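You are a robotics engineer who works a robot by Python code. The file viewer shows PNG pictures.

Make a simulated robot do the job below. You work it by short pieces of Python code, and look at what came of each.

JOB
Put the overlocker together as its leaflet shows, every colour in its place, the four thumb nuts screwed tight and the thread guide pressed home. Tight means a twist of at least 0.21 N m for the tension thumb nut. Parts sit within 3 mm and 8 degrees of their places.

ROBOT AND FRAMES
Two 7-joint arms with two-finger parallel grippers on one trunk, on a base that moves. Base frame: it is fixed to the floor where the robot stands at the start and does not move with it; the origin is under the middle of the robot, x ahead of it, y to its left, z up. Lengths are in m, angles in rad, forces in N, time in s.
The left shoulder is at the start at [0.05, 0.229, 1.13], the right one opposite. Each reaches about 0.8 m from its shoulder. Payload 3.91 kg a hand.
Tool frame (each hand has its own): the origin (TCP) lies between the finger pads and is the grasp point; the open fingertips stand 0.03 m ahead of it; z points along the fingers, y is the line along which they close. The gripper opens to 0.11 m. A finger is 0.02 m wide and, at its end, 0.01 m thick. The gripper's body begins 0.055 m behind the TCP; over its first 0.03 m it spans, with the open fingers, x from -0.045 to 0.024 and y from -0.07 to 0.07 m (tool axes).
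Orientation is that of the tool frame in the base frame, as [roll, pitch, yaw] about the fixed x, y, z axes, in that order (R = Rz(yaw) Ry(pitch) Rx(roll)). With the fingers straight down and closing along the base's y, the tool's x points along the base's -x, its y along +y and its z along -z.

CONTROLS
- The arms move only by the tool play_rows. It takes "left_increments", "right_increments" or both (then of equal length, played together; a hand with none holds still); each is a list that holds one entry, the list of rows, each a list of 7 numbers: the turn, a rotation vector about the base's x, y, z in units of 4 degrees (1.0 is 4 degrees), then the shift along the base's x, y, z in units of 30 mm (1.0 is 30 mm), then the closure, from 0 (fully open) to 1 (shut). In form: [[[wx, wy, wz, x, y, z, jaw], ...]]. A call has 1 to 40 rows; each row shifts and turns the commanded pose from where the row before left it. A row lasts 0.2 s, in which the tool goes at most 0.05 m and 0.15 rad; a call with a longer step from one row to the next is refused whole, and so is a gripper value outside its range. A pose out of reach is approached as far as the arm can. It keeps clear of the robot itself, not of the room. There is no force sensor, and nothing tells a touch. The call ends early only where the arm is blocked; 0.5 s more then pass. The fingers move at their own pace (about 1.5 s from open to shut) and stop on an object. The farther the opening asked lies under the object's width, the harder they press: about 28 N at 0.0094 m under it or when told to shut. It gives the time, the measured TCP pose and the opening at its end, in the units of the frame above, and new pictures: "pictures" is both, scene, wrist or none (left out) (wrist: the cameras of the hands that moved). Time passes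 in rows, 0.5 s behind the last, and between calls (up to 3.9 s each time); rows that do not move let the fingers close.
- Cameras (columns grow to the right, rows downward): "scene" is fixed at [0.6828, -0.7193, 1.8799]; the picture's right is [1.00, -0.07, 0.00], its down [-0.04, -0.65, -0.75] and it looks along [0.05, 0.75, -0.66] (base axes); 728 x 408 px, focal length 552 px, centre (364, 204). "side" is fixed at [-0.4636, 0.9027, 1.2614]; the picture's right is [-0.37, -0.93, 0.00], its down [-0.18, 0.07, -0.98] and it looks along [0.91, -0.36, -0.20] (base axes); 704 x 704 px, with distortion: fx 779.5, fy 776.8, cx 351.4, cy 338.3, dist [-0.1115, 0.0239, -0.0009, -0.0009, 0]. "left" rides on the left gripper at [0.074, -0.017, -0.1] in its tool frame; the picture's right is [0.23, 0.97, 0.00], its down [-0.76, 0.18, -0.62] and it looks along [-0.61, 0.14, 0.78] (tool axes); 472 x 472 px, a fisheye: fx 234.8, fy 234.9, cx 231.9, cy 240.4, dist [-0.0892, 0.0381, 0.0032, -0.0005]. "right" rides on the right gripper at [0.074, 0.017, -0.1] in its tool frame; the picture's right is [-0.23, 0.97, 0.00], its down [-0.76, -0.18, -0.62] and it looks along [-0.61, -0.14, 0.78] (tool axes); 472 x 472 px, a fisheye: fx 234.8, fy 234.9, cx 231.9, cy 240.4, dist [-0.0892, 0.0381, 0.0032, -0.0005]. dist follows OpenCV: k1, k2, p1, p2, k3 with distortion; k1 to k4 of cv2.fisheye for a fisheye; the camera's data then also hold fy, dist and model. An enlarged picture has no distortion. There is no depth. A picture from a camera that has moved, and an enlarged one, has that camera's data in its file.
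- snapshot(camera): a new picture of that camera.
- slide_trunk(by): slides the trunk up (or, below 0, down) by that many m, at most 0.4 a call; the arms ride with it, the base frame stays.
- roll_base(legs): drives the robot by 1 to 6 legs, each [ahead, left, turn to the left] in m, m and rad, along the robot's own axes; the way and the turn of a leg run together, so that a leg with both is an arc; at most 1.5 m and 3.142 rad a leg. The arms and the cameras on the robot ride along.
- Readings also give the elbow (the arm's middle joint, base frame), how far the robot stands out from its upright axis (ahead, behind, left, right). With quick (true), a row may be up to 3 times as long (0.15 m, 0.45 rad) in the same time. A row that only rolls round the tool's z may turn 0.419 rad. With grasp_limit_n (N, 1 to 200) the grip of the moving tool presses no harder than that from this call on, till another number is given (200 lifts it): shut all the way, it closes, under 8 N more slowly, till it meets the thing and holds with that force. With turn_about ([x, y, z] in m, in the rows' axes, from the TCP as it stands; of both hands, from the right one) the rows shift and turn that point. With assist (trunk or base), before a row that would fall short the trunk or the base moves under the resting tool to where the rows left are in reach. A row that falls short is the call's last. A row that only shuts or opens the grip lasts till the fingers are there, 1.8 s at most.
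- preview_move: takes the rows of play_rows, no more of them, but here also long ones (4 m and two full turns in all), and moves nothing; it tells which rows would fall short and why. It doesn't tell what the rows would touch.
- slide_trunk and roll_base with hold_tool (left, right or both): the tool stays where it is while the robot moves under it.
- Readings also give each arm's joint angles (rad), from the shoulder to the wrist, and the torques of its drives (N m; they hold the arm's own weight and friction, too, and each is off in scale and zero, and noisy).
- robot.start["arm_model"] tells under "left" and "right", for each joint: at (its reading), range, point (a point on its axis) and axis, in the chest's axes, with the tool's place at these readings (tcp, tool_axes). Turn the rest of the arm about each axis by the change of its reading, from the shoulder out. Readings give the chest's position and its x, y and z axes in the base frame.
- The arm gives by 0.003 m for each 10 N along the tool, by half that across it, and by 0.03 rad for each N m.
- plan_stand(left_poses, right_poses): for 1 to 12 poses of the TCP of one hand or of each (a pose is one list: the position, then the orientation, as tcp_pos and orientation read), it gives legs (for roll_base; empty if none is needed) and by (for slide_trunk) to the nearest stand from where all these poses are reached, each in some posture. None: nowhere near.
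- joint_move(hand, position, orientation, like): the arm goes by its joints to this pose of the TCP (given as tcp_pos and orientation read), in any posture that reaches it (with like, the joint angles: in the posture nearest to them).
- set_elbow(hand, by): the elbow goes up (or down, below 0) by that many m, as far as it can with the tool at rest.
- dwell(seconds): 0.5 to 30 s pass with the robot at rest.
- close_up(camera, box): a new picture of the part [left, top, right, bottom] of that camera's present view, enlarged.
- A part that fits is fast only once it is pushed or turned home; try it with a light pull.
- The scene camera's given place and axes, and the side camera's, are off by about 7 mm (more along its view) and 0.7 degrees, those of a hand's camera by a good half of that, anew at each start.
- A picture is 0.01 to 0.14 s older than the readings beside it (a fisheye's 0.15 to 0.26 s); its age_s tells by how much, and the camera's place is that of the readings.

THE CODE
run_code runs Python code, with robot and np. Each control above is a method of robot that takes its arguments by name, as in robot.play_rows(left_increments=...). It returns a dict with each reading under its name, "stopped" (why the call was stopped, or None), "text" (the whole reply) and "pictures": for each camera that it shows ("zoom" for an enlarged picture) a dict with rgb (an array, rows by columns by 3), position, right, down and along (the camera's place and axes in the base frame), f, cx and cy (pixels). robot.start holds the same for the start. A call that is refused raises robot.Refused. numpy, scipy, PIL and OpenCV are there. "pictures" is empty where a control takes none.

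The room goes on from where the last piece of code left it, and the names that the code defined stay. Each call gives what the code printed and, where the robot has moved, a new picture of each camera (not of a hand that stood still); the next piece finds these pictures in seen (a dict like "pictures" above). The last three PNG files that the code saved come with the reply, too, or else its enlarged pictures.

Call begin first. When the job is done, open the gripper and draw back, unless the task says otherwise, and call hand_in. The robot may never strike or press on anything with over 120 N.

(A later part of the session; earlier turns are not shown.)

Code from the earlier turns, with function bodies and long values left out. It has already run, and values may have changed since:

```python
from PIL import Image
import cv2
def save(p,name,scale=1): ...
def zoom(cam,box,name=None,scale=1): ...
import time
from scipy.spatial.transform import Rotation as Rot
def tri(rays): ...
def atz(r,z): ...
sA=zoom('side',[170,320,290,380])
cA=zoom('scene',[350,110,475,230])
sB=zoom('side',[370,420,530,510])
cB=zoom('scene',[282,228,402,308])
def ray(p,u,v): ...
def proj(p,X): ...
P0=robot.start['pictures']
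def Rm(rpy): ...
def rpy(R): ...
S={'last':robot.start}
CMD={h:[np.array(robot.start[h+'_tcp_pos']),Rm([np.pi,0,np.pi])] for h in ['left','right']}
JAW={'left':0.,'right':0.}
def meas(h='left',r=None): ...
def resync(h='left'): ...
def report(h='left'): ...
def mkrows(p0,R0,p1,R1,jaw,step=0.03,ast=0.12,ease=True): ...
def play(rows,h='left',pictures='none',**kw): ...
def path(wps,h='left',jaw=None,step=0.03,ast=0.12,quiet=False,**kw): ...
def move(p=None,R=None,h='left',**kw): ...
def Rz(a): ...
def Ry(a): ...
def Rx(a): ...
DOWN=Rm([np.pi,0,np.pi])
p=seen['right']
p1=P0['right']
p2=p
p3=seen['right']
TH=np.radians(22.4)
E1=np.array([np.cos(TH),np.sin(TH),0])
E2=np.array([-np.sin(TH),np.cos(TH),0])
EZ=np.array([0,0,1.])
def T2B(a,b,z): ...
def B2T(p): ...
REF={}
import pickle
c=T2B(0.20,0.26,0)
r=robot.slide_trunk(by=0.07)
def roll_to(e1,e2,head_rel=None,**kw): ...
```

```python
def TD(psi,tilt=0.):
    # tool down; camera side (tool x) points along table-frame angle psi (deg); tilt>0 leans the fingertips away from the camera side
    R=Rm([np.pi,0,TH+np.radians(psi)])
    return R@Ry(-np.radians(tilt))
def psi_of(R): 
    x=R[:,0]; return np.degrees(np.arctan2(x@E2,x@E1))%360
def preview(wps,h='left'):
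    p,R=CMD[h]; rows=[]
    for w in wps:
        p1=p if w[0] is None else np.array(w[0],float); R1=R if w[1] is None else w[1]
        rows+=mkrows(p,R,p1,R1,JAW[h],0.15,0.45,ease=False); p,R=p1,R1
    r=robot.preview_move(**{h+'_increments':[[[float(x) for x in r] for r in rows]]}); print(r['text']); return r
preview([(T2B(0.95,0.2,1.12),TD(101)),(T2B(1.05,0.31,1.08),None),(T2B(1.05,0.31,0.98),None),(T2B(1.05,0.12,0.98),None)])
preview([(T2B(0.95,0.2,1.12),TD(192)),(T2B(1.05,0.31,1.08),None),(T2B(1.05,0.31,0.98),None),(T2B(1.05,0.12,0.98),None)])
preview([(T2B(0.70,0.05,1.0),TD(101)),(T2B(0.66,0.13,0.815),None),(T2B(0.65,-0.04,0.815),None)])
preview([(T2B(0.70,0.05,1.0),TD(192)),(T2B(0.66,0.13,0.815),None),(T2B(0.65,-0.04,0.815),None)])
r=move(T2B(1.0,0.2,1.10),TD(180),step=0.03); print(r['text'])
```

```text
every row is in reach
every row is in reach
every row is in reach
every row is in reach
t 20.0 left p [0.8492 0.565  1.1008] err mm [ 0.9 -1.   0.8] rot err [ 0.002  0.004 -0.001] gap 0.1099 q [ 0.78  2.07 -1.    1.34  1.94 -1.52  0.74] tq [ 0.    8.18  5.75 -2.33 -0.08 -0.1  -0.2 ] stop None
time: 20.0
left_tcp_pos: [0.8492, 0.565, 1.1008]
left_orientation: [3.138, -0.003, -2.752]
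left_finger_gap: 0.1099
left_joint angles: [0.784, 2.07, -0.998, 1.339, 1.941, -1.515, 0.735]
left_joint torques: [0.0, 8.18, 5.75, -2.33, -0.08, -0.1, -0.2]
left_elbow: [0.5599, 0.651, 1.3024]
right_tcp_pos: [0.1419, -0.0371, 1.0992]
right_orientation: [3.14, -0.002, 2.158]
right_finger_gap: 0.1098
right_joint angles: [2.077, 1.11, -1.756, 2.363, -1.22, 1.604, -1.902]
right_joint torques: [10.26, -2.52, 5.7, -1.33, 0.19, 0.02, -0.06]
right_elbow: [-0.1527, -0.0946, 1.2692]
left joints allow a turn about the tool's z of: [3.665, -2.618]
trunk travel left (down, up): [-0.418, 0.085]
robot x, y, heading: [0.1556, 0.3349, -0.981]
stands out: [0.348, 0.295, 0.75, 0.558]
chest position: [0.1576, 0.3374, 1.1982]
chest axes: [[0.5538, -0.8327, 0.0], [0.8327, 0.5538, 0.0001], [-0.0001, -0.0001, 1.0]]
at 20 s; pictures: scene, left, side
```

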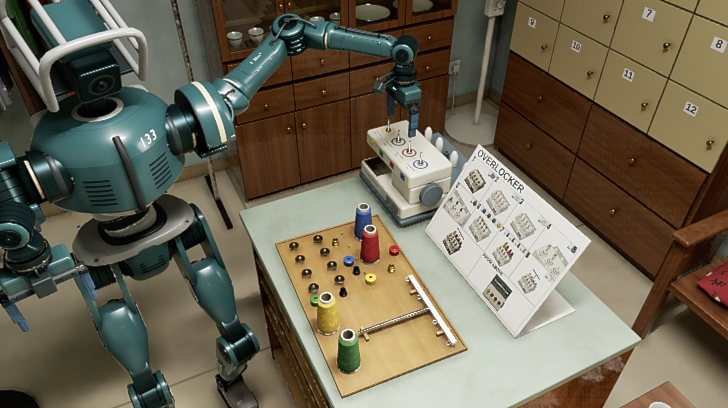

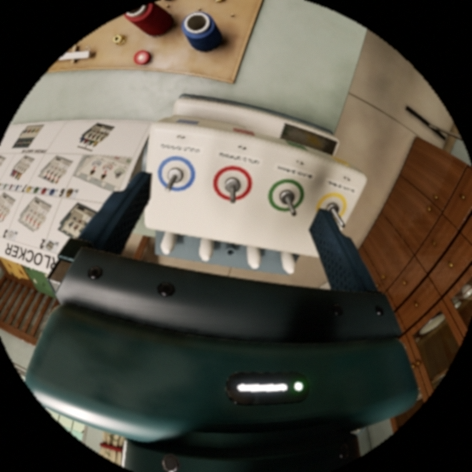

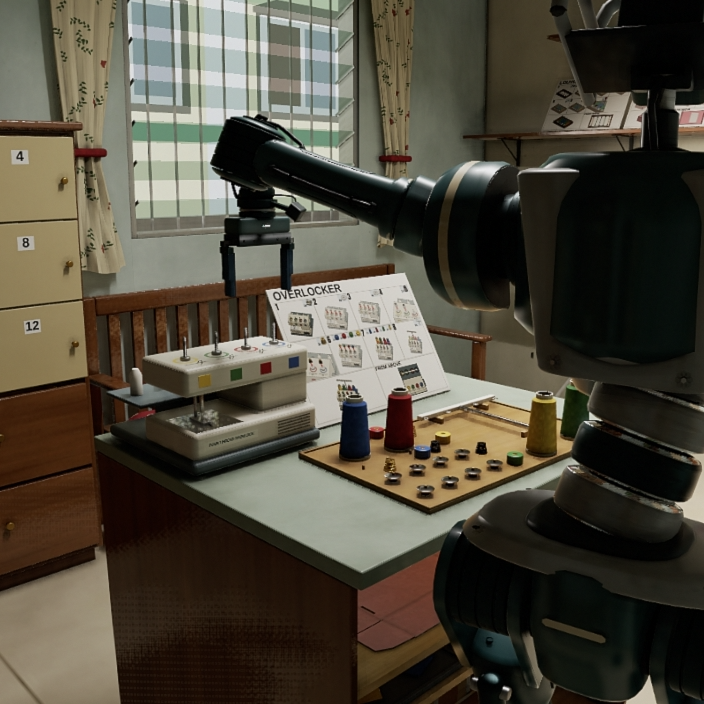

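```python
import os
os.makedirs('keep',exist_ok=True)
def snap(cam='left'):
    r=robot.snapshot(camera=cam); return r['pictures'][cam]
RAW={'side':REF['s_all'],'scene':REF['c_all']}
def zat(cam,X,px=80,raw=None):
    raw=raw or RAW[cam]; u,v=proj(raw,X); H,W=raw['rgb'].shape[:2]
    hw=px/2; hh=hw*H/W
    u=np.clip(u,hw,W-hw); v=np.clip(v,hh,H-hh)
    p=zoom(cam,[u-hw,v-hh,u+hw,v+hh]); p['cam']=cam; return p
def settle(t=0.6):
    S['last']=robot.dwell(seconds=t); RAW['left']=snap('left'); return RAW['left']
VIEWS=[]
def grab(feats,px=90):
    raw=settle(); v={'raw':raw,'pose':meas(),'cmd':[CMD['left'][0].copy(),CMD['left'][1].copy()],'z':{}}
    for n,X in feats.items():
        u=proj(raw,X)
        if np.hypot(*(u-236))<205 and u[1]<265: v['z'][n]=zat('left',X,px)
    VIEWS.append(v); print(len(VIEWS)-1,list(v['z'])); return v
F0={'rY':np.array([0.8526,0.6869,0.95]),'rG':np.array([0.8762,0.6277,0.95]),'rR':np.array([0.9005,0.5682,0.95]),'rB':np.array([0.9244,0.5089,0.95])}
t0=time.time()
grab(F0)
for (a,b,z,psi) in [(1.05,0.215,1.10,192),(1.05,0.17,1.09,101),(1.04,0.26,1.09,255),(1.04,0.215,1.10,20)]:
    move(T2B(a,b,z),TD(psi)) if psi!=20 else path([(T2B(a,b,z),TD(150)),(None,TD(psi))])
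    grab(F0)
print(time.time()-t0)
def montage(ims,cols,name,size=None):
    ims=[i['rgb'] if isinstance(i,dict) else i for i in ims]
    if size: ims=[cv2.resize(i,(size,int(size*i.shape[0]/i.shape[1])),interpolation=cv2.INTER_AREA if size<i.shape[1] else cv2.INTER_CUBIC) for i in ims]
    h=max(i.shape[0] for i in ims);w=max(i.shape[1] for i in ims);rows=(len(ims)+cols-1)//cols
    M=np.zeros((rows*h,cols*w,3),np.uint8)
    for k,i in enumerate(ims): M[k//cols*h:k//cols*h+i.shape[0],k%cols*w:k%cols*w+i.shape[1]]=i
    Image.fromarray(M).save(name)
montage([z for v in VIEWS for z in v['z'].values()],5,'a.png',260)
```

```text
0 ['rY', 'rG', 'rR', 'rB']
t 21.5 left p [0.8897 0.596  1.0993] err mm [ 0.9 -2.9 -0.7] rot err [-0.003 -0.001 -0.002] gap 0.1099 q [ 0.7   1.95 -0.91  1.04  1.91 -1.57  0.77] tq [ 1.54 10.93  4.57 -1.66 -0.08  0.1  -0.12] stop None
1 ['rY', 'rG', 'rR', 'rB']
t 25.4 left p [0.907  0.5558 1.0913] err mm [ 1.  -1.5  1.3] rot err [ 0.005  0.    -0.001] gap 0.1099 q [ 0.74  1.81 -0.77  1.01  1.73 -1.65 -0.72] tq [ 1.96 10.26  5.15 -0.54 -0.1  -0.03 -0.17] stop None
2 ['rY', 'rG', 'rR', 'rB']
t 31.3 left p [0.863  0.6354 1.0908] err mm [ 0.6 -1.3  0.8] rot err [0.001 0.001 0.001] gap 0.1099 q [ 0.7   2.09 -1.12  1.12  2.07 -1.45  1.79] tq [ 0.17 10.62  4.5  -3.14  0.07  0.05 -0.13] stop None
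3 ['rY', 'rG', 'rR']
t 39.5 left p [0.8791 0.5933 1.1   ] err mm [-0.5 -1.8  0. ] rot err [-0.001 -0.003  0.005] gap 0.1099 q [ 0.94  1.93 -0.99  1.11  1.76 -1.65 -2.17] tq [ 1.01  7.26  5.48 -0.82 -0.07  0.   -0.17] stop None
4 ['rY', 'rG', 'rR', 'rB']
33.63943552970886
at 40 s; pictures: scene, left, side, a.png
```

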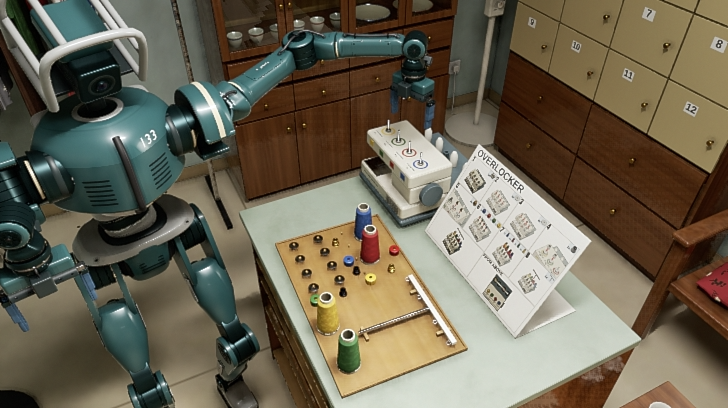

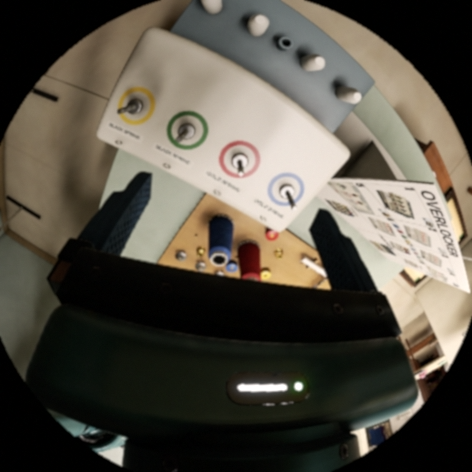

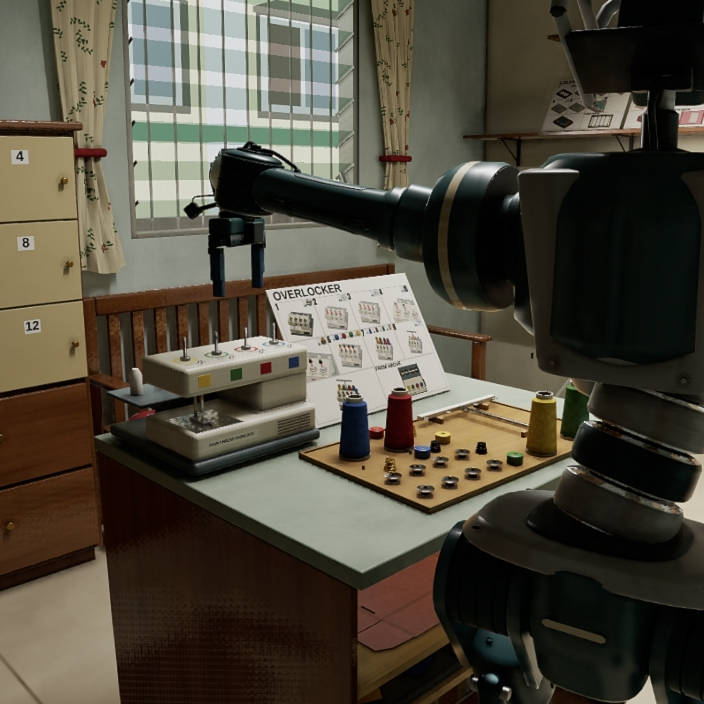

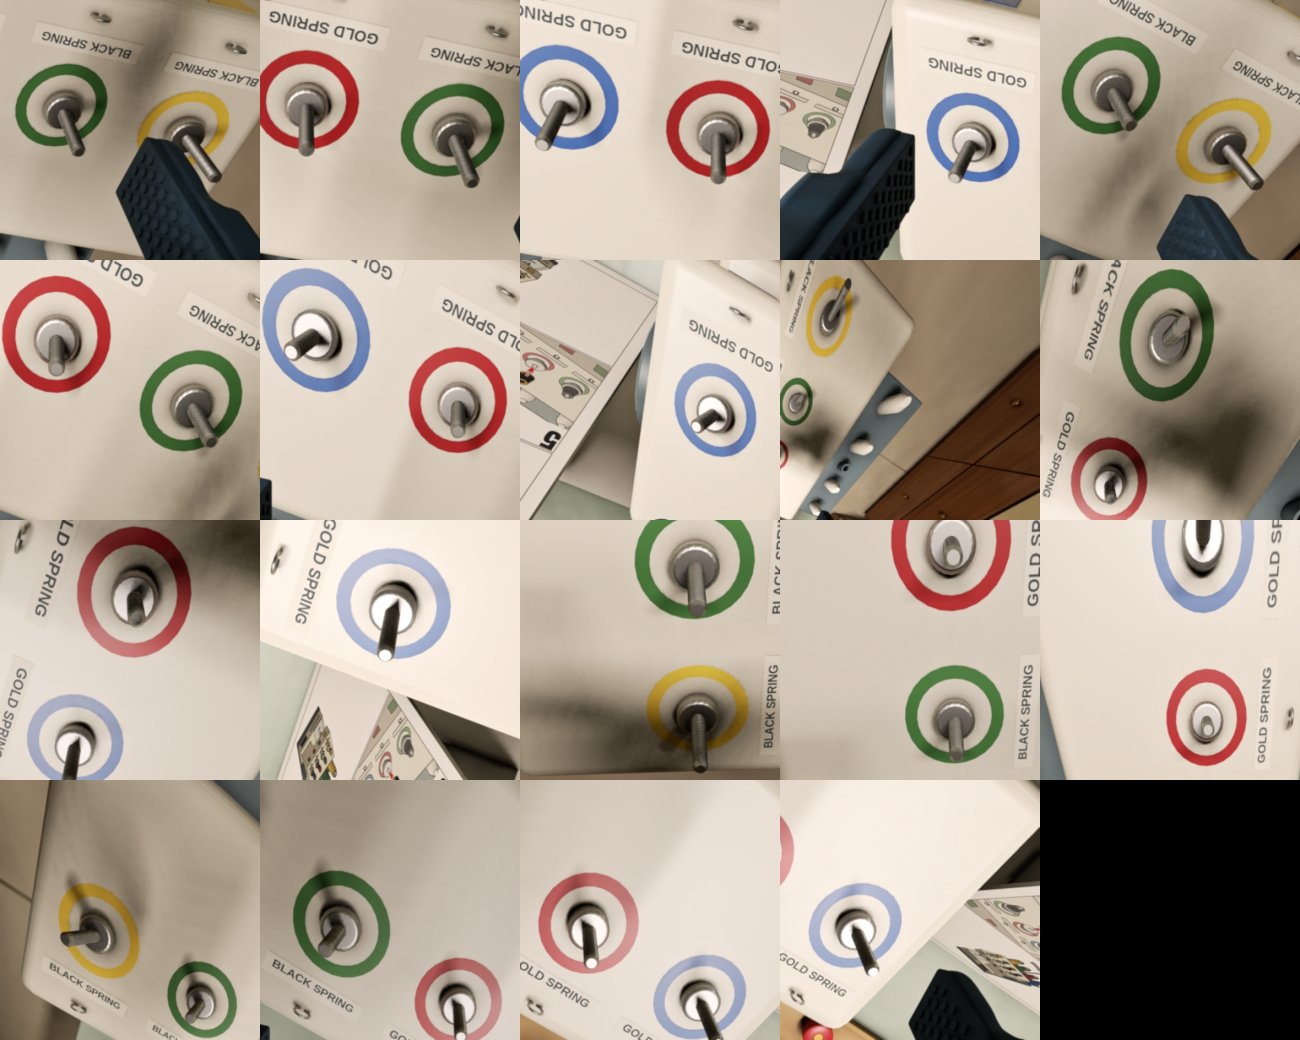

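```python
F1={'nB':np.array([0.7111,0.303,0.7994]),'nY':np.array([0.7649,0.2336,0.8012]),'nG':np.array([0.6217,0.1699,0.801]),'nR':np.array([0.8382,0.3362,0.7998]),
    'd00':np.array([0.5618,0.3726,0.7953]),'d11':np.array([0.6473,0.3441,0.7964]),'d02':np.array([0.5982,0.2667,0.7973])}
path([(T2B(0.9,0.15,1.10),TD(101)),(T2B(0.76,0.02,0.99),TD(101))]); grab(F1,80)
move(T2B(0.78,0.0,0.98),TD(190)); grab(F1,80)
move(T2B(0.74,0.04,0.98),TD(265)); grab(F1,80)
path([(T2B(0.70,0.02,0.98),TD(140)),(None,TD(15))]); grab(F1,80)
move(T2B(0.70,0.05,0.95),TD(140)); grab(F1,80)
montage([z for v in VIEWS[5:] for z in v['z'].values()],7,'a.png',200)
```

```text
t 45.0 left p [0.697  0.3087 0.9911] err mm [2.  0.6 1.1] rot err [ 0.001 -0.001  0.004] gap 0.1099 q [ 0.68  1.7  -0.81  2.09  1.6  -1.41  0.43] tq [ 4.65  6.76  5.47 -0.22  0.11  0.1  -0.21] stop None
5 ['nB', 'nY', 'nG', 'nR', 'd00', 'd11', 'd02']
t 48.8 left p [0.7209 0.2963 0.9802] err mm [-0.2 -0.9  0.2] rot err [ 0.003 -0.004  0.001] gap 0.1099 q [ 0.65  1.61 -0.77  1.98  1.55 -1.45  1.94] tq [ 5.11  7.04  5.59  0.27 -0.08  0.13 -0.13] stop None
6 ['nB', 'nY', 'nR', 'd00', 'd11', 'd02']
t 52.9 left p [0.6699 0.3175 0.9785] err mm [ 1.  -1.5 -1.5] rot err [0.001 0.001 0.001] gap 0.1099 q [-0.3   2.48 -0.46  2.2   2.23 -0.53  3.02] tq [ 6.59  5.08  1.69 -1.85 -0.11 -0.05 -0.2 ] stop None
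7 ['nB', 'nY', 'nG', 'nR', 'd00', 'd11', 'd02']
t 61.9 left p [0.6399 0.2837 0.9796] err mm [ 0.3 -1.5 -0.4] rot err [-0.002  0.001  0.008] gap 0.1099 q [-0.16  1.97 -0.17  2.25  1.7  -1.07 -0.86] tq [ 5.9   6.75  4.47 -1.17 -0.07 -0.08 -0.2 ] stop None
8 ['nB', 'nY', 'nG', 'd00', 'd11', 'd02']
t 66.9 left p [0.6289 0.3116 0.9494] err mm [ 0.8 -1.4 -0.6] rot err [-0.002  0.     0.001] gap 0.1099 q [-0.14  2.06 -0.37  2.32  1.61 -0.87  1.35] tq [ 5.35  7.23  3.55 -0.39  0.    0.04 -0.12] stop None
9 ['nB', 'nY', 'nG', 'd00', 'd11', 'd02']
at 67 s; pictures: scene, left, side, a.png
```

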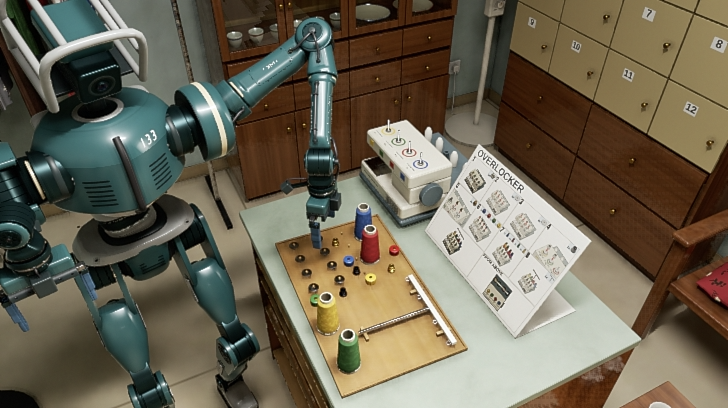

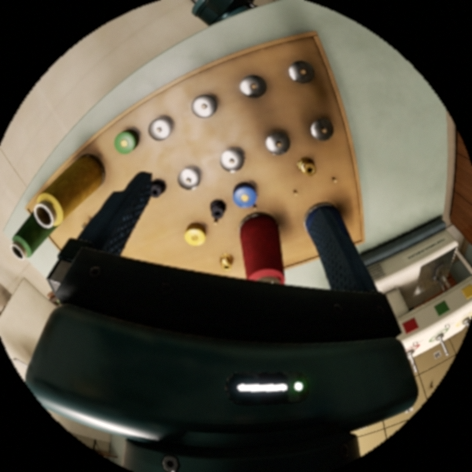

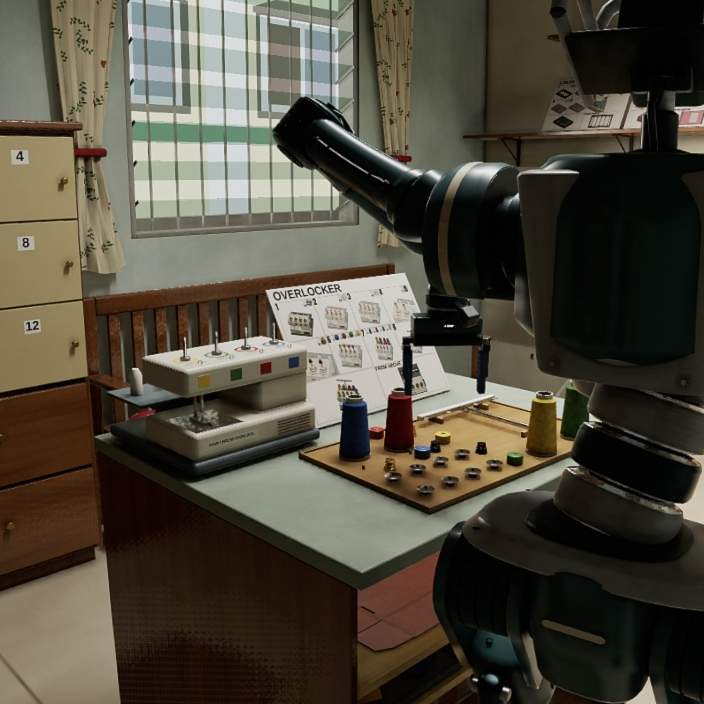

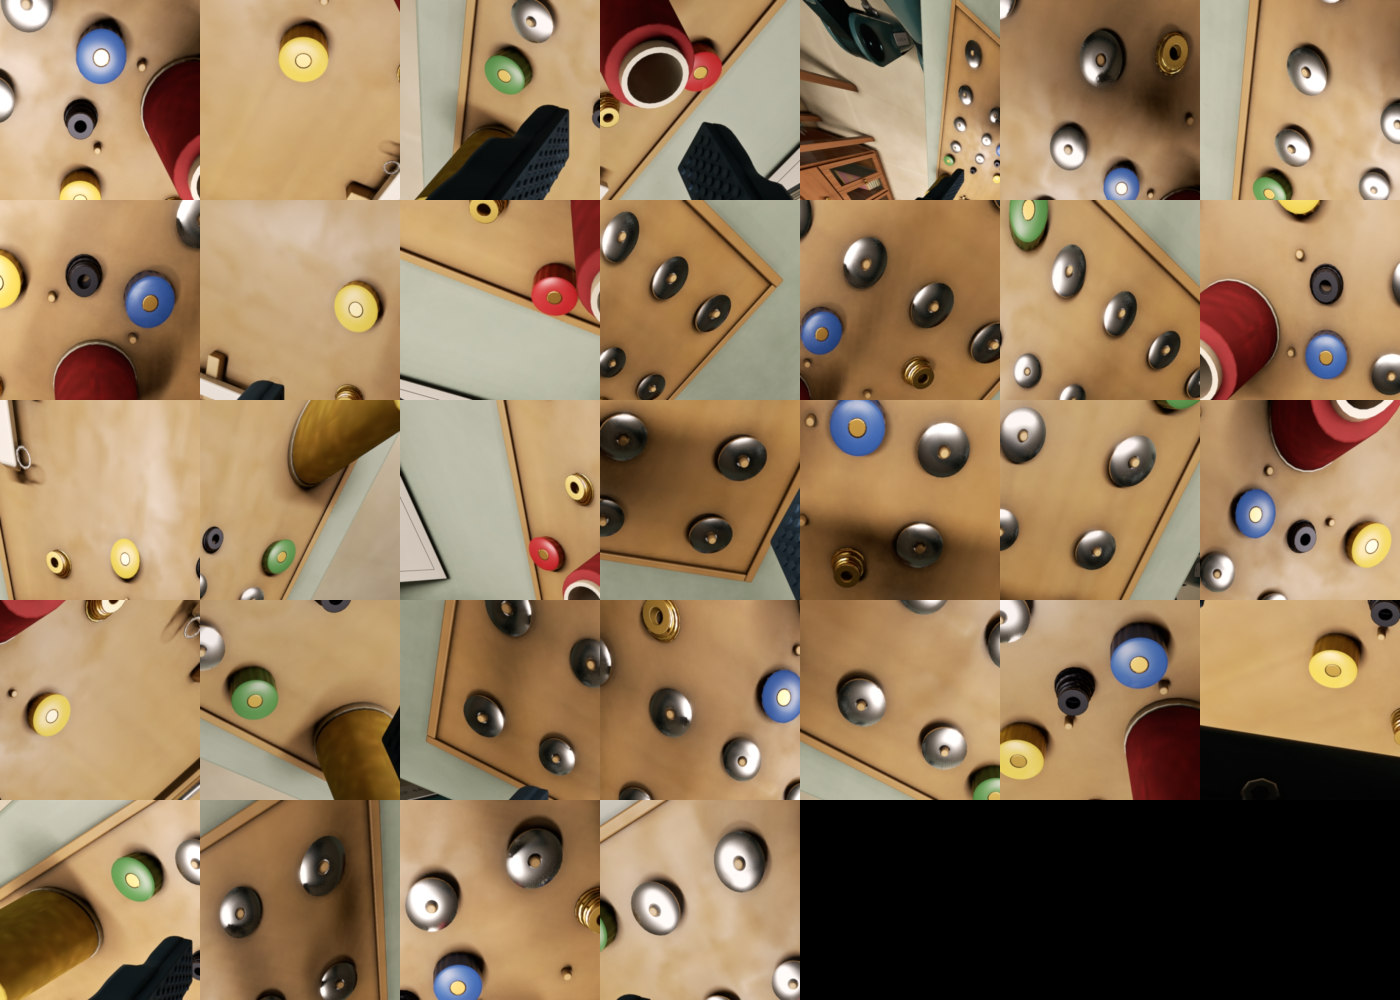

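```python
from scipy.optimize import least_squares
from scipy import ndimage as ndi
CAL={'left':np.zeros(6),'side':np.zeros(6),'scene':np.zeros(6),'right':np.zeros(6)}
def cor(p,cam=None,d=None):
    cam=cam or p['cam']; d=CAL[cam] if d is None else d
    A=np.stack([p['right'],p['down'],p['along']],1); U,_,Vt=np.linalg.svd(A); A=U@Vt
    A2=A@Rot.from_rotvec(d[:3]).as_matrix(); q=dict(p)
    q['position']=np.array(p['position'])+A@d[3:]; q['right'],q['down'],q['along']=A2.T; q['cam']=cam
    return q
def projN(p,X):
    d=np.asarray(X)-p['position']; z=d@p['along']
    return np.stack([p['cx']+p['f']*(d@p['right'])/z,p['cy']+p['f']*(d@p['down'])/z],-1)
PIXOFF=0.5
def planeview(p,X,half,res,a=None,b=None):
    a=np.array([1.,0,0]) if a is None else a; b=np.array([0,-1.,0]) if b is None else b
    n=int(round(half/res)); g=np.arange(-n,n+1)*res
    G=X+g[None,:,None]*a+g[:,None,None]*b; uv=(projN(p,G)-PIXOFF).astype(np.float32)
    im=cv2.remap(p['rgb'],uv[...,0],uv[...,1],cv2.INTER_CUBIC,borderMode=cv2.BORDER_REPLICATE)
    return im,n
def fitcirc(p,X,r,search=0.004,dr=0.0015,res=0.0001,arc=None,sig=2.0):
    half=r+search+dr+0.002; im,n=planeview(p,X,half,res)
    f=cv2.GaussianBlur(np.sqrt(im.astype(np.float32)),(0,0),sig)
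    gx=cv2.Sobel(f,cv2.CV_32F,1,0)/8; gy=cv2.Sobel(f,cv2.CV_32F,0,1)/8
    th=np.linspace(0,2*np.pi,120,endpoint=False)
    if arc is not None: th=np.linspace(arc[0],arc[1],80)
    c,s=np.cos(th),np.sin(th)
    def score(cx,cy,rr):
        x=(cx[...,None]+rr[...,None]*c).astype(np.float32).reshape(-1,len(th)); y=(cy[...,None]+rr[...,None]*s).astype(np.float32).reshape(-1,len(th))
        out=[]
        for i in range(0,len(x),30000):
            g=cv2.remap(gx,x[i:i+30000],y[i:i+30000],cv2.INTER_LINEAR)*c[None,:,None]+cv2.remap(gy,x[i:i+30000],y[i:i+30000],cv2.INTER_LINEAR)*s[None,:,None]
            out.append(np.sqrt(np.linalg.norm(g,axis=-1)).mean(-1))
        return np.concatenate(out).reshape(cx.shape)
    st=max(2,int(search/res/25)); o=np.arange(-search/res,search/res+1,st); ro=np.arange(-dr/res,dr/res+1,max(2,st))
    CX,CY,RR=np.meshgrid(n+o,n+o,r/res+ro,indexing='ij'); sc=score(CX,CY,RR); i=np.unravel_index(sc.argmax(),sc.shape); b=np.array([CX[i],CY[i],RR[i]])
    for k in (st/2,st/6,0.15):
        o=np.arange(-4,5)*k; CX,CY,RR=np.meshgrid(b[0]+o,b[1]+o,b[2]+(o if dr>0 else np.zeros(1)),indexing='ij'); sc=score(CX,CY,RR); i=np.unravel_index(sc.argmax(),sc.shape); b=np.array([CX[i],CY[i],RR[i]])
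    C=X+np.array([(b[0]-n)*res,-(b[1]-n)*res,0])
    vis=im.copy()
    for t in th[::3]: cv2.circle(vis,(int(round(b[0]+b[2]*np.cos(t))),int(round(b[1]+b[2]*np.sin(t)))),max(1,n//120),(255,0,255),-1)
    cv2.drawMarker(vis,(int(round(b[0])),int(round(b[1]))),(0,255,255),cv2.MARKER_CROSS,n//8,max(1,n//150))
    return C,b[2]*res,float(sc.max()),vis
# rough positions from raw fisheye clicks
v=VIEWS
print(tri([ray(v[0]['raw'],233,184),ray(v[4]['raw'],239,160)]))
print(tri([ray(v[0]['raw'],177,174),ray(v[4]['raw'],287,190)]))
print(tri([ray(v[0]['raw'],286,194),ray(v[4]['raw'],187,130)]))
print(tri([ray(v[0]['raw'],332,206),ray(v[4]['raw'],136,105)]))
for n,c in [('nB',[(5,101,57),(6,150,102),(7,126,157),(8,55,114),(9,139,64)]),('nY',[(5,103,60),(6,155,109),(7,125,158),(8,51,116),(9,132,69)]),('nG',[(5,104,75),(7,81,157),(8,55,101),(9,133,80)]),('nR',[(5,100,72),(6,154,98),(7,143,153)])]:
    print(n,tri([ray(v[i]['z'][n],a*2.36,b*2.36) for i,a,b in c]))
```

```text
(array([0.8806, 0.586 , 0.9572]), [0.001866755235983347, 0.0018667552359833018])
(array([0.907 , 0.525 , 0.9562]), [0.0030421594019192535, 0.00304215940191926])
(array([0.8546, 0.6466, 0.9528]), [0.0015937580407781053, 0.0015937580407781081])
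(array([0.8282, 0.7094, 0.9516]), [0.0018049172244812054, 0.0018049172244813151])
nB (array([0.6901, 0.3216, 0.7942]), [0.0018776439075964494, 0.005103429623365268, 0.003559183514606743, 0.004475605703056046, 0.0029200301677898134])
nY (array([0.7478, 0.2493, 0.7924]), [0.0018511700796605274, 0.004597401838914068, 0.003785206455032625, 0.003775264281190119, 0.002599635687257178])
nG (array([0.5995, 0.1826, 0.7916]), [0.002006876798234176, 0.0038695897668914315, 0.0032807681926017877, 0.002052726554107454])
nR (array([0.8247, 0.3571, 0.787 ]), [0.002351799898565141, 0.0035221647638083147, 0.00280596364305425])
at 67 s; pictures: none, as the robot has not moved
```

```python
PT={'rY':np.array([0.8282,0.7094,0.954]),'rG':np.array([0.8546,0.6466,0.954]),'rR':np.array([0.8806,0.586,0.954]),'rB':np.array([0.907,0.525,0.954]),
 'nB':np.array([0.6901,0.3216,0.792]),'nY':np.array([0.7478,0.2493,0.792]),'nG':np.array([0.5995,0.1826,0.792]),'nR':np.array([0.8247,0.3571,0.792])}
OBS=[];vis=[]
for i,v in enumerate(VIEWS):
    for n,p in v['z'].items():
        if n[0]=='r': C,r,s,im=fitcirc(p,PT[n],0.0225,0.007,0.0015,res=0.00015)
        elif n[0]=='n': C,r,s,im=fitcirc(p,PT[n],0.0045,0.008,0.0008,res=0.0001)
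        else: continue
        im=cv2.resize(im,(200,200),interpolation=cv2.INTER_AREA); cv2.putText(im,f'{len(OBS)} {i}{n} {r*1000:.1f}',(2,14),0,0.5,(255,255,255),1); vis.append(im)
        OBS.append(dict(p=p,n=n,uv=projN(p,C),view=i,r=r))
montage(vis,7,'a.png')
```

```text
at 67 s; pictures: a.png
```

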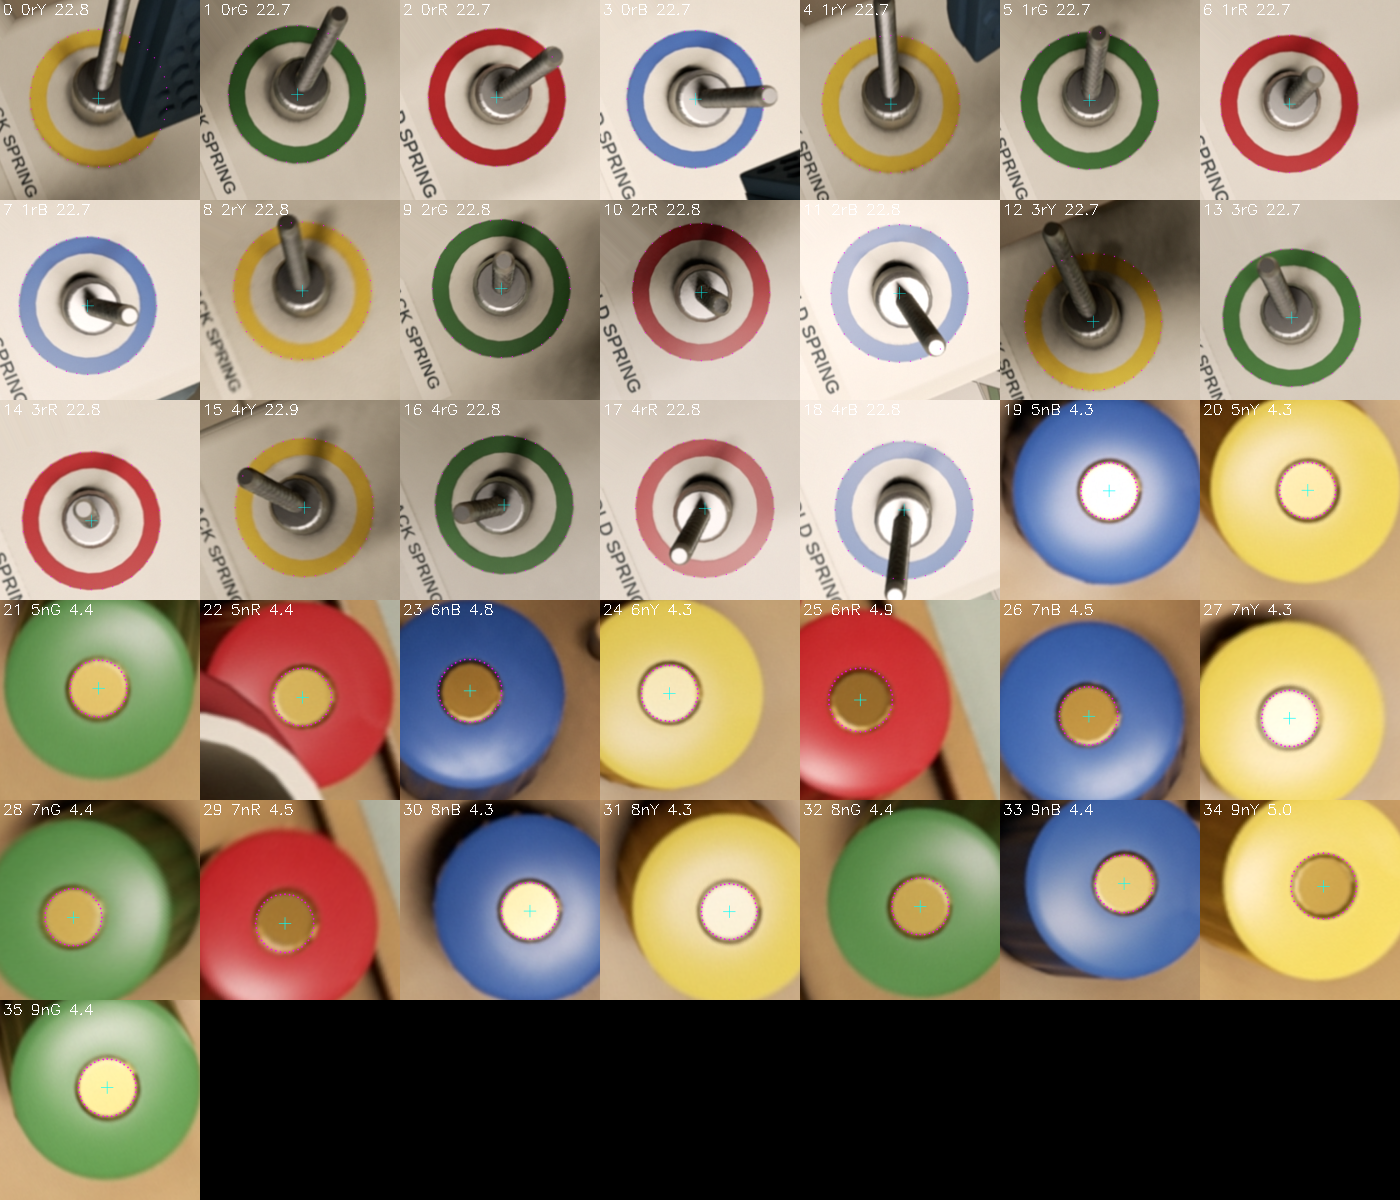

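```python
def posecor(p,i,d):
    # perturb the tool pose of view i (rotation about the TCP, shift), base axes
    t=VIEWS[i]['pose'][0]; R=Rot.from_rotvec(d[:3]).as_matrix(); q=dict(p)
    q['position']=t+R@(p['position']-t)+d[3:]
    for k in('right','down','along'): q[k]=R@p[k]
    return q
def bundle(OBS,extra=None,verbose=True):
    names=sorted({o['n'] for o in OBS}); vs=sorted({o['view'] for o in OBS if o['view'] is not None}); cams=['left','side','scene']
    x0=np.r_[np.concatenate([CAL[c] for c in cams]),np.concatenate([PT[n] for n in names]),np.zeros(6*len(vs))]
    def unpack(x):
        return {c:x[6*i:6*i+6] for i,c in enumerate(cams)},{n:x[18+3*i:21+3*i] for i,n in enumerate(names)},{v:x[18+3*len(names)+6*i:24+3*len(names)+6*i] for i,v in enumerate(vs)}
    def res(x,detail=False):
        c,P,V=unpack(x); out=[];det=[]
        for o in OBS:
            p=o['p']; cam=p['cam']
            q=cor(p,cam,c[cam])
            if o['view'] is not None: q=posecor(q,o['view'],V[o['view']])
            e=(projN(q,P[o['n']])-o['uv'])/q['f']*((P[o['n']]-q['position'])@q['along'])
            det.append(e*1000); out+=list(e/o.get('s',0.00012))
        for v in vs: out+=list(V[v]/np.array([.0015]*3+[.0004]*3))
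        out+=list(c['left']/np.array([.01]*3+[.005]*3))+list(c['side']/np.array([.015]*3+[.01]*3))+list(c['scene']/np.array([.015]*3+[.01]*3))
        if extra: out+=list(extra(c,P))
        return det if detail else np.array(out)
    s=least_squares(res,x0,x_scale=0.001,loss='soft_l1',f_scale=2.)
    c,P,V=unpack(s.x); CAL.update({k:v.copy() for k,v in c.items()}); PT.update({k:v.copy() for k,v in P.items()})
    sd=np.sqrt(np.diag(np.linalg.inv(s.jac.T@s.jac)))
    if verbose:
        for i,k in enumerate(cams): print(k,c[k],'sd',sd[6*i:6*i+6])
        for n in names: print(n,P[n],'T',B2T(P[n]))
        for v in vs: print('view',v,np.round(V[v]*1000,2),'meas-cmd',np.round((VIEWS[v]['pose'][0]-VIEWS[v]['cmd'][0])*1000,2),np.round(Rot.from_matrix(VIEWS[v]['pose'][1]@VIEWS[v]['cmd'][1].T).as_rotvec()*1000,1))
        d=np.array(res(s.x,True)); print('rms mm',np.sqrt((d**2).mean()),'worst',[(int(i),OBS[i]['n'],OBS[i]['p']['cam'],np.round(d[i],2)) for i in np.argsort(-np.abs(d).max(1))[:5]])
    return V
V=bundle(OBS)
```

```text
left [-0.0056  0.002  -0.0035 -0.0029  0.0017  0.0021] sd [0.0016 0.0031 0.0037 0.0005 0.0032 0.004 ]
side [-0.  0.  0.  0. -0.  0.] sd [0.015 0.015 0.015 0.01  0.01  0.01 ]
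scene [ 0.  0. -0.  0. -0. -0.] sd [0.015 0.015 0.015 0.01  0.01  0.01 ]
nB [0.6896 0.3202 0.807 ] T [0.7596 0.0332 0.807 ]
nG [0.6024 0.188  0.8063] T [ 0.6286 -0.0557  0.8063]
nR [0.8161 0.3533 0.807 ] T [0.8892 0.0157 0.807 ]
nY [0.7446 0.2517 0.8067] T [ 0.7843 -0.051   0.8067]
rB [0.9053 0.5252 0.9639] T [1.0371 0.1406 0.9639]
rG [0.855  0.6431 0.9643] T [1.0356 0.2687 0.9643]
rR [0.8801 0.5841 0.9641] T [1.0363 0.2047 0.9641]
rY [0.8299 0.7019 0.9644] T [1.0348 0.3327 0.9644]
view 0 [ 0.26  0.83  0.38 -0.36 -0.08 -0.  ] meas-cmd [ 0.87 -1.28  0.7 ] [ 2.4  1.  -5.4]
view 1 [ 0.31  0.06  0.53 -0.08  0.29  0.04] meas-cmd [ 0.96 -3.   -1.  ] [-0.8 -1.7 -3.8]
view 2 [-0.46  0.74  0.04 -0.34 -0.41  0.4 ] meas-cmd [ 0.91 -1.6   1.2 ] [4.8 0.  5.3]
view 3 [ 1.24 -0.48  0.34  0.31  0.89  0.2 ] meas-cmd [ 0.55 -1.3   1.1 ] [ 1.2 -1.5  0.6]
view 4 [-1.33 -1.06 -0.62  0.5  -0.51 -0.87] meas-cmd [-0.5  -1.99  0.1 ] [-0.6 -3.2  7. ]
view 5 [ 0.45  0.94 -0.88 -0.24  0.23 -0.27] meas-cmd [1.87 0.6  1.  ] [-1.9 -0.8  4.3]
view 6 [ 1.13 -0.72 -0.05  0.09  0.43  0.12] meas-cmd [-0.25 -0.83  0.1 ] [ 2.4 -0.8  1.1]
view 7 [-0.36 -0.09  1.16 -0.11 -0.47 -0.32] meas-cmd [ 0.68 -1.17 -1.4 ] [0.8 0.9 1.1]
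view 8 [ 0.28 -0.47 -0.42  0.13  0.28  0.42] meas-cmd [ 0.44 -1.54 -0.4 ] [-0.7  1.9  5.2]
view 9 [-1.06  0.24 -0.35  0.11 -0.56  0.06] meas-cmd [ 0.87 -1.38 -0.6 ] [ 0.3 -1.1  2.6]
rms mm 0.03697347942162658 worst [(27, 'nY', 'left', array([ 0.09, -0.01])), (15, 'rY', 'left', array([ 0.09, -0.01])), (24, 'nY', 'left', array([0.08, 0.06])), (23, 'nB', 'left', array([ 0.01, -0.07])), (25, 'nR', 'left', array([-0.06,  0.04]))]
at 67 s; pictures: none, as the robot has not moved
```

```python
FR={k:PT[k] for k in ['rY','rG','rR','rB']}
n0=len(VIEWS)
path([(T2B(0.72,0.08,1.10),None),(T2B(1.0,0.22,1.09),TD(180,35))]); grab(FR,80)
move(T2B(1.03,0.235,1.08),TD(180,15)@Rx(np.radians(30))); grab(FR,80)
move(T2B(1.03,0.235,1.09),TD(180,10)@Rx(np.radians(-30))); grab(FR,80)
move(T2B(1.03,0.20,1.07),TD(100,30)); grab(FR,80)
move(T2B(1.035,0.235,1.06),TD(192,0)); grab(FR,80)
vis=[]
for i in range(n0,len(VIEWS)):
    for n,p in VIEWS[i]['z'].items():
        C,r,s,im=fitcirc(cor(p),PT[n],0.0225,0.006,0.0015,res=0.00015)
        im=cv2.resize(im,(200,200),interpolation=cv2.INTER_AREA); cv2.putText(im,f'{len(OBS)} {i}{n} {r*1000:.1f}',(2,14),0,0.5,(255,255,255),1); vis.append(im)
        OBS.append(dict(p=p,n=n,uv=projN(cor(p),C),view=i,r=r))
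montage(vis,7,'a.png')
```

```text
t 71.8 left p [0.8427 0.5838 1.0863] err mm [ 2.  -0.7 -3.7] rot err [-0.006  0.004  0.   ] gap 0.1099 q [ 0.79  2.36 -1.23  1.9   1.4  -0.88  1.25] tq [-1.78  6.67  5.48 -2.58 -0.51  0.2  -0.12] stop None
10 ['rY', 'rG', 'rR', 'rB']
t 74.2 left p [0.8653 0.6087 1.0805] err mm [ 2.6 -1.1  0.5] rot err [-0.004  0.007 -0.003] gap 0.1099 q [ 1.29  2.25 -1.44  1.41  2.13 -1.06  0.36] tq [-3.71  1.68  6.56 -0.93  0.23  0.53 -0.11] stop None
11 ['rY', 'rG', 'rR', 'rB']
t 77.2 left p [0.8652 0.6087 1.0883] err mm [ 2.5 -1.1 -1.7] rot err [ 0.003 -0.002  0.005] gap 0.1099 q [ 0.41  2.   -0.83  1.31  1.59 -1.61  0.89] tq [ 1.9  12.13  4.9  -2.93 -0.5  -0.34 -0.19] stop None
12 ['rY', 'rG', 'rR', 'rB']
t 81.1 left p [0.8782 0.5766 1.0699] err mm [ 2.1 -0.8 -0.1] rot err [-0.003 -0.005  0.005] gap 0.1099 q [ 1.32  2.12 -1.42  1.3   2.12 -1.2  -0.91] tq [-1.74  1.43  6.12 -0.97  0.35  0.37 -0.13] stop None
13 ['rG', 'rR', 'rB']
t 85.1 left p [0.8699 0.611  1.0583] err mm [ 2.5 -0.7 -1.7] rot err [0.002 0.004 0.008] gap 0.1099 q [ 0.71  2.03 -1.13  1.16  2.04 -1.39  0.77] tq [ 0.78  9.98  4.56 -2.77  0.07 -0.03 -0.19] stop None
14 ['rY', 'rG', 'rR', 'rB']
at 86 s; pictures: scene, left, side, a.png
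```

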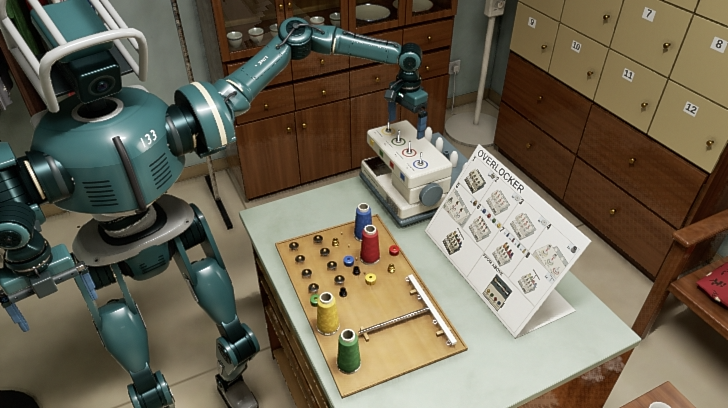

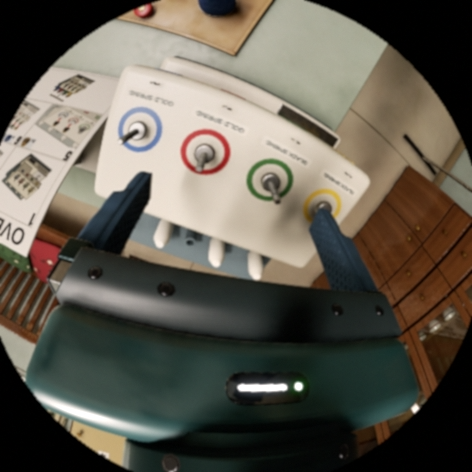

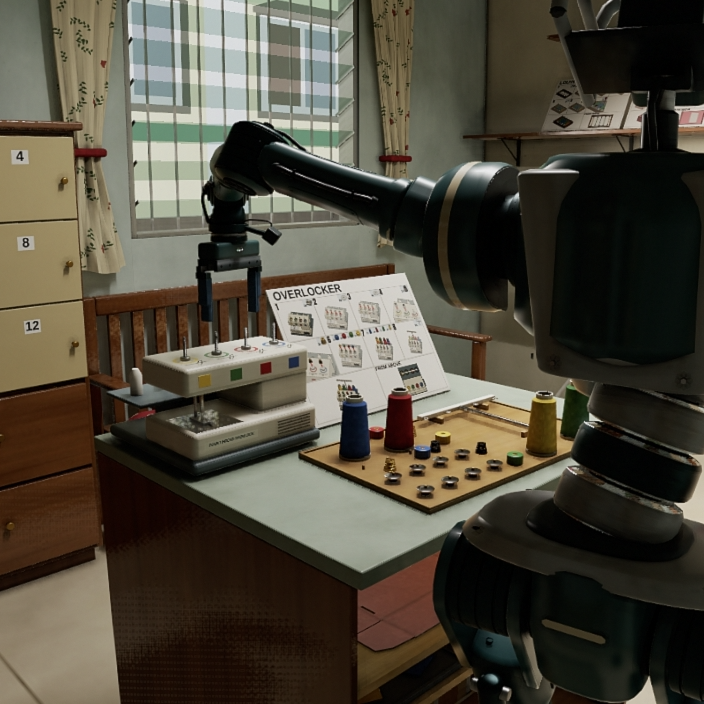

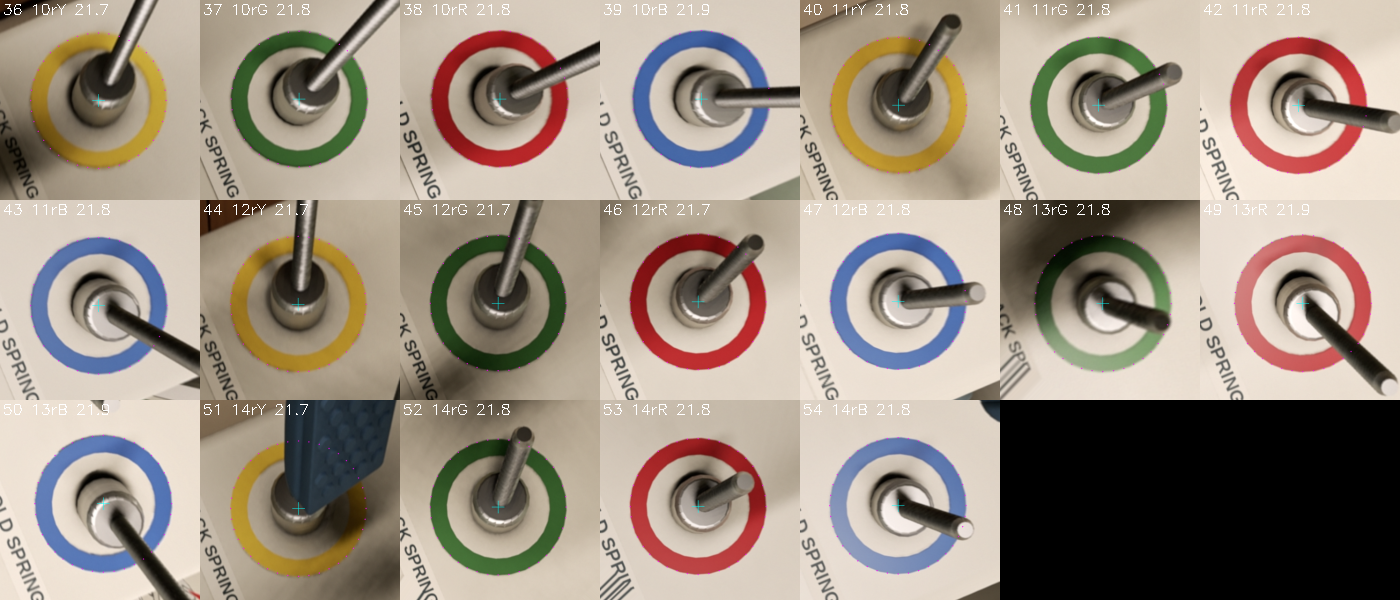

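```python
V=bundle(OBS,verbose=False)
for p in (sA,sB): p['cam']='side'
for p in (cA,cB): p['cam']='scene'
for k,p in REF.items(): p['cam']='side' if k[0]=='s' else 'scene'
k=1/1.8; vis=[]; nfix=len(OBS)
for p,lst in [(sA,dict(rY=(162,741),rG=(494,680),rR=(805,623),rB=(1097,569))),(cA,dict(rY=(507,129),rG=(570,193),rR=(635,260),rB=(704,333))),
   (sB,dict(nB=(410,491),nY=(571,379),nG=(1142,544),nR=(49,339))),(cB,dict(nB=(716,285),nY=(918,450),nG=(413,647),nR=(1135,187)))]:
    for n,uv in lst.items():
        X=atz(ray(p,uv[0]*k,uv[1]*k),PT[n][2])
        C,r,s,im=fitcirc(p,X,0.0218 if n[0]=='r' else 0.0045,0.003,0.001 if n[0]=='r' else 0.0005,res=0.00015 if n[0]=='r' else 0.0001,sig=3)
        im=cv2.resize(im,(200,200),interpolation=cv2.INTER_AREA); cv2.putText(im,f'{len(OBS)} {n} {r*1000:.1f}',(2,14),0,0.5,(255,255,255),1); vis.append(im)
        OBS.append(dict(p=p,n=n,uv=projN(p,C),view=None,r=r,s=0.0002))
montage(vis,8,'a.png')
V=bundle(OBS)
```

```text
left [-0.0055 -0.0008 -0.0007 -0.0027  0.0021  0.0011] sd [0.0012 0.0013 0.0012 0.0003 0.0005 0.0004]
side [-0.0063 -0.0023  0.0013 -0.0008 -0.0041 -0.0058] sd [0.0021 0.0029 0.0013 0.0042 0.0029 0.0014]
scene [ 0.0144 -0.0081 -0.0021 -0.008   0.0019 -0.0143] sd [0.0018 0.0031 0.0017 0.0048 0.0029 0.002 ]
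nB [0.6901 0.3203 0.8052] T [0.76   0.0331 0.8052]
nG [0.6014 0.1872 0.805 ] T [ 0.6274 -0.0561  0.805 ]
nR [0.8182 0.3533 0.8051] T [0.891  0.0148 0.8051]
nY [0.7453 0.2508 0.805 ] T [ 0.7846 -0.0522  0.805 ]
rB [0.9048 0.5244 0.9644] T [1.0364 0.14   0.9644]
rG [0.8549 0.6426 0.9646] T [1.0353 0.2684 0.9646]
rR [0.8798 0.5835 0.9645] T [1.0358 0.2042 0.9645]
rY [0.83   0.7017 0.9646] T [1.0347 0.3325 0.9646]
view 0 [-0.48  1.23  0.86 -0.7  -0.34 -0.15] meas-cmd [ 0.87 -1.28  0.7 ] [ 2.4  1.  -5.4]
view 1 [-0.47  0.32  0.9  -0.29 -0.05 -0.13] meas-cmd [ 0.96 -3.   -1.  ] [-0.8 -1.7 -3.8]
view 2 [-1.3   0.73  0.35 -0.43 -1.1   0.25] meas-cmd [ 0.91 -1.6   1.2 ] [4.8 0.  5.3]
view 3 [ 0.68 -0.11  0.56  0.03  0.53  0.  ] meas-cmd [ 0.55 -1.3   1.1 ] [ 1.2 -1.5  0.6]
view 4 [-2.31 -0.93 -0.61  0.36 -1.24 -1.  ] meas-cmd [-0.5  -1.99  0.1 ] [-0.6 -3.2  7. ]
view 5 [ 0.82  0.52 -0.77 -0.07  0.48 -0.07] meas-cmd [1.87 0.6  1.  ] [-1.9 -0.8  4.3]
view 6 [ 0.33 -1.2  -0.48  0.26  0.06  0.16] meas-cmd [-0.25 -0.83  0.1 ] [ 2.4 -0.8  1.1]
view 7 [-0.88 -0.54  0.48  0.12 -0.71 -0.29] meas-cmd [ 0.68 -1.17 -1.4 ] [0.8 0.9 1.1]
view 8 [ 0.34 -0.7  -0.54  0.28  0.4   0.59] meas-cmd [ 0.44 -1.54 -0.4 ] [-0.7  1.9  5.2]
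view 9 [-0.56  1.25 -0.3  -0.28 -0.26 -0.22] meas-cmd [ 0.87 -1.38 -0.6 ] [ 0.3 -1.1  2.6]
view 10 [ 0.22 -0.02 -1.2   0.34 -0.62 -0.14] meas-cmd [ 1.79 -1.07 -3.9 ] [-6.9  4.6 -1.6]
view 11 [ 0.52 -0.68  0.87  0.34  0.77 -0.2 ] meas-cmd [ 2.37 -0.97  0.6 ] [1.7 5.9 1.7]
view 12 [ 1.11 -0.44 -0.4   0.36  0.42  0.61] meas-cmd [ 2.37 -1.57 -1.4 ] [-0.4 -1.7  2.5]
view 13 [-0.05  0.88 -0.16 -0.93  0.05 -0.01] meas-cmd [ 2.13 -0.81 -0.1 ] [-1.7 -3.7  8. ]
view 14 [ 1.47 -0.06  0.17  0.19  1.43  0.47] meas-cmd [ 2.45 -0.68 -1.9 ] [1.  3.1 7.2]
rms mm 0.04648873168705453 worst [(63, 'nB', 'side', array([ 0.17, -0.12])), (68, 'nY', 'scene', array([-0.12, -0.12])), (55, 'rY', 'side', array([-0.12,  0.05])), (64, 'nY', 'side', array([-0.11,  0.09])), (58, 'rB', 'side', array([ 0.11, -0.01]))]
at 86 s; pictures: a.png
```

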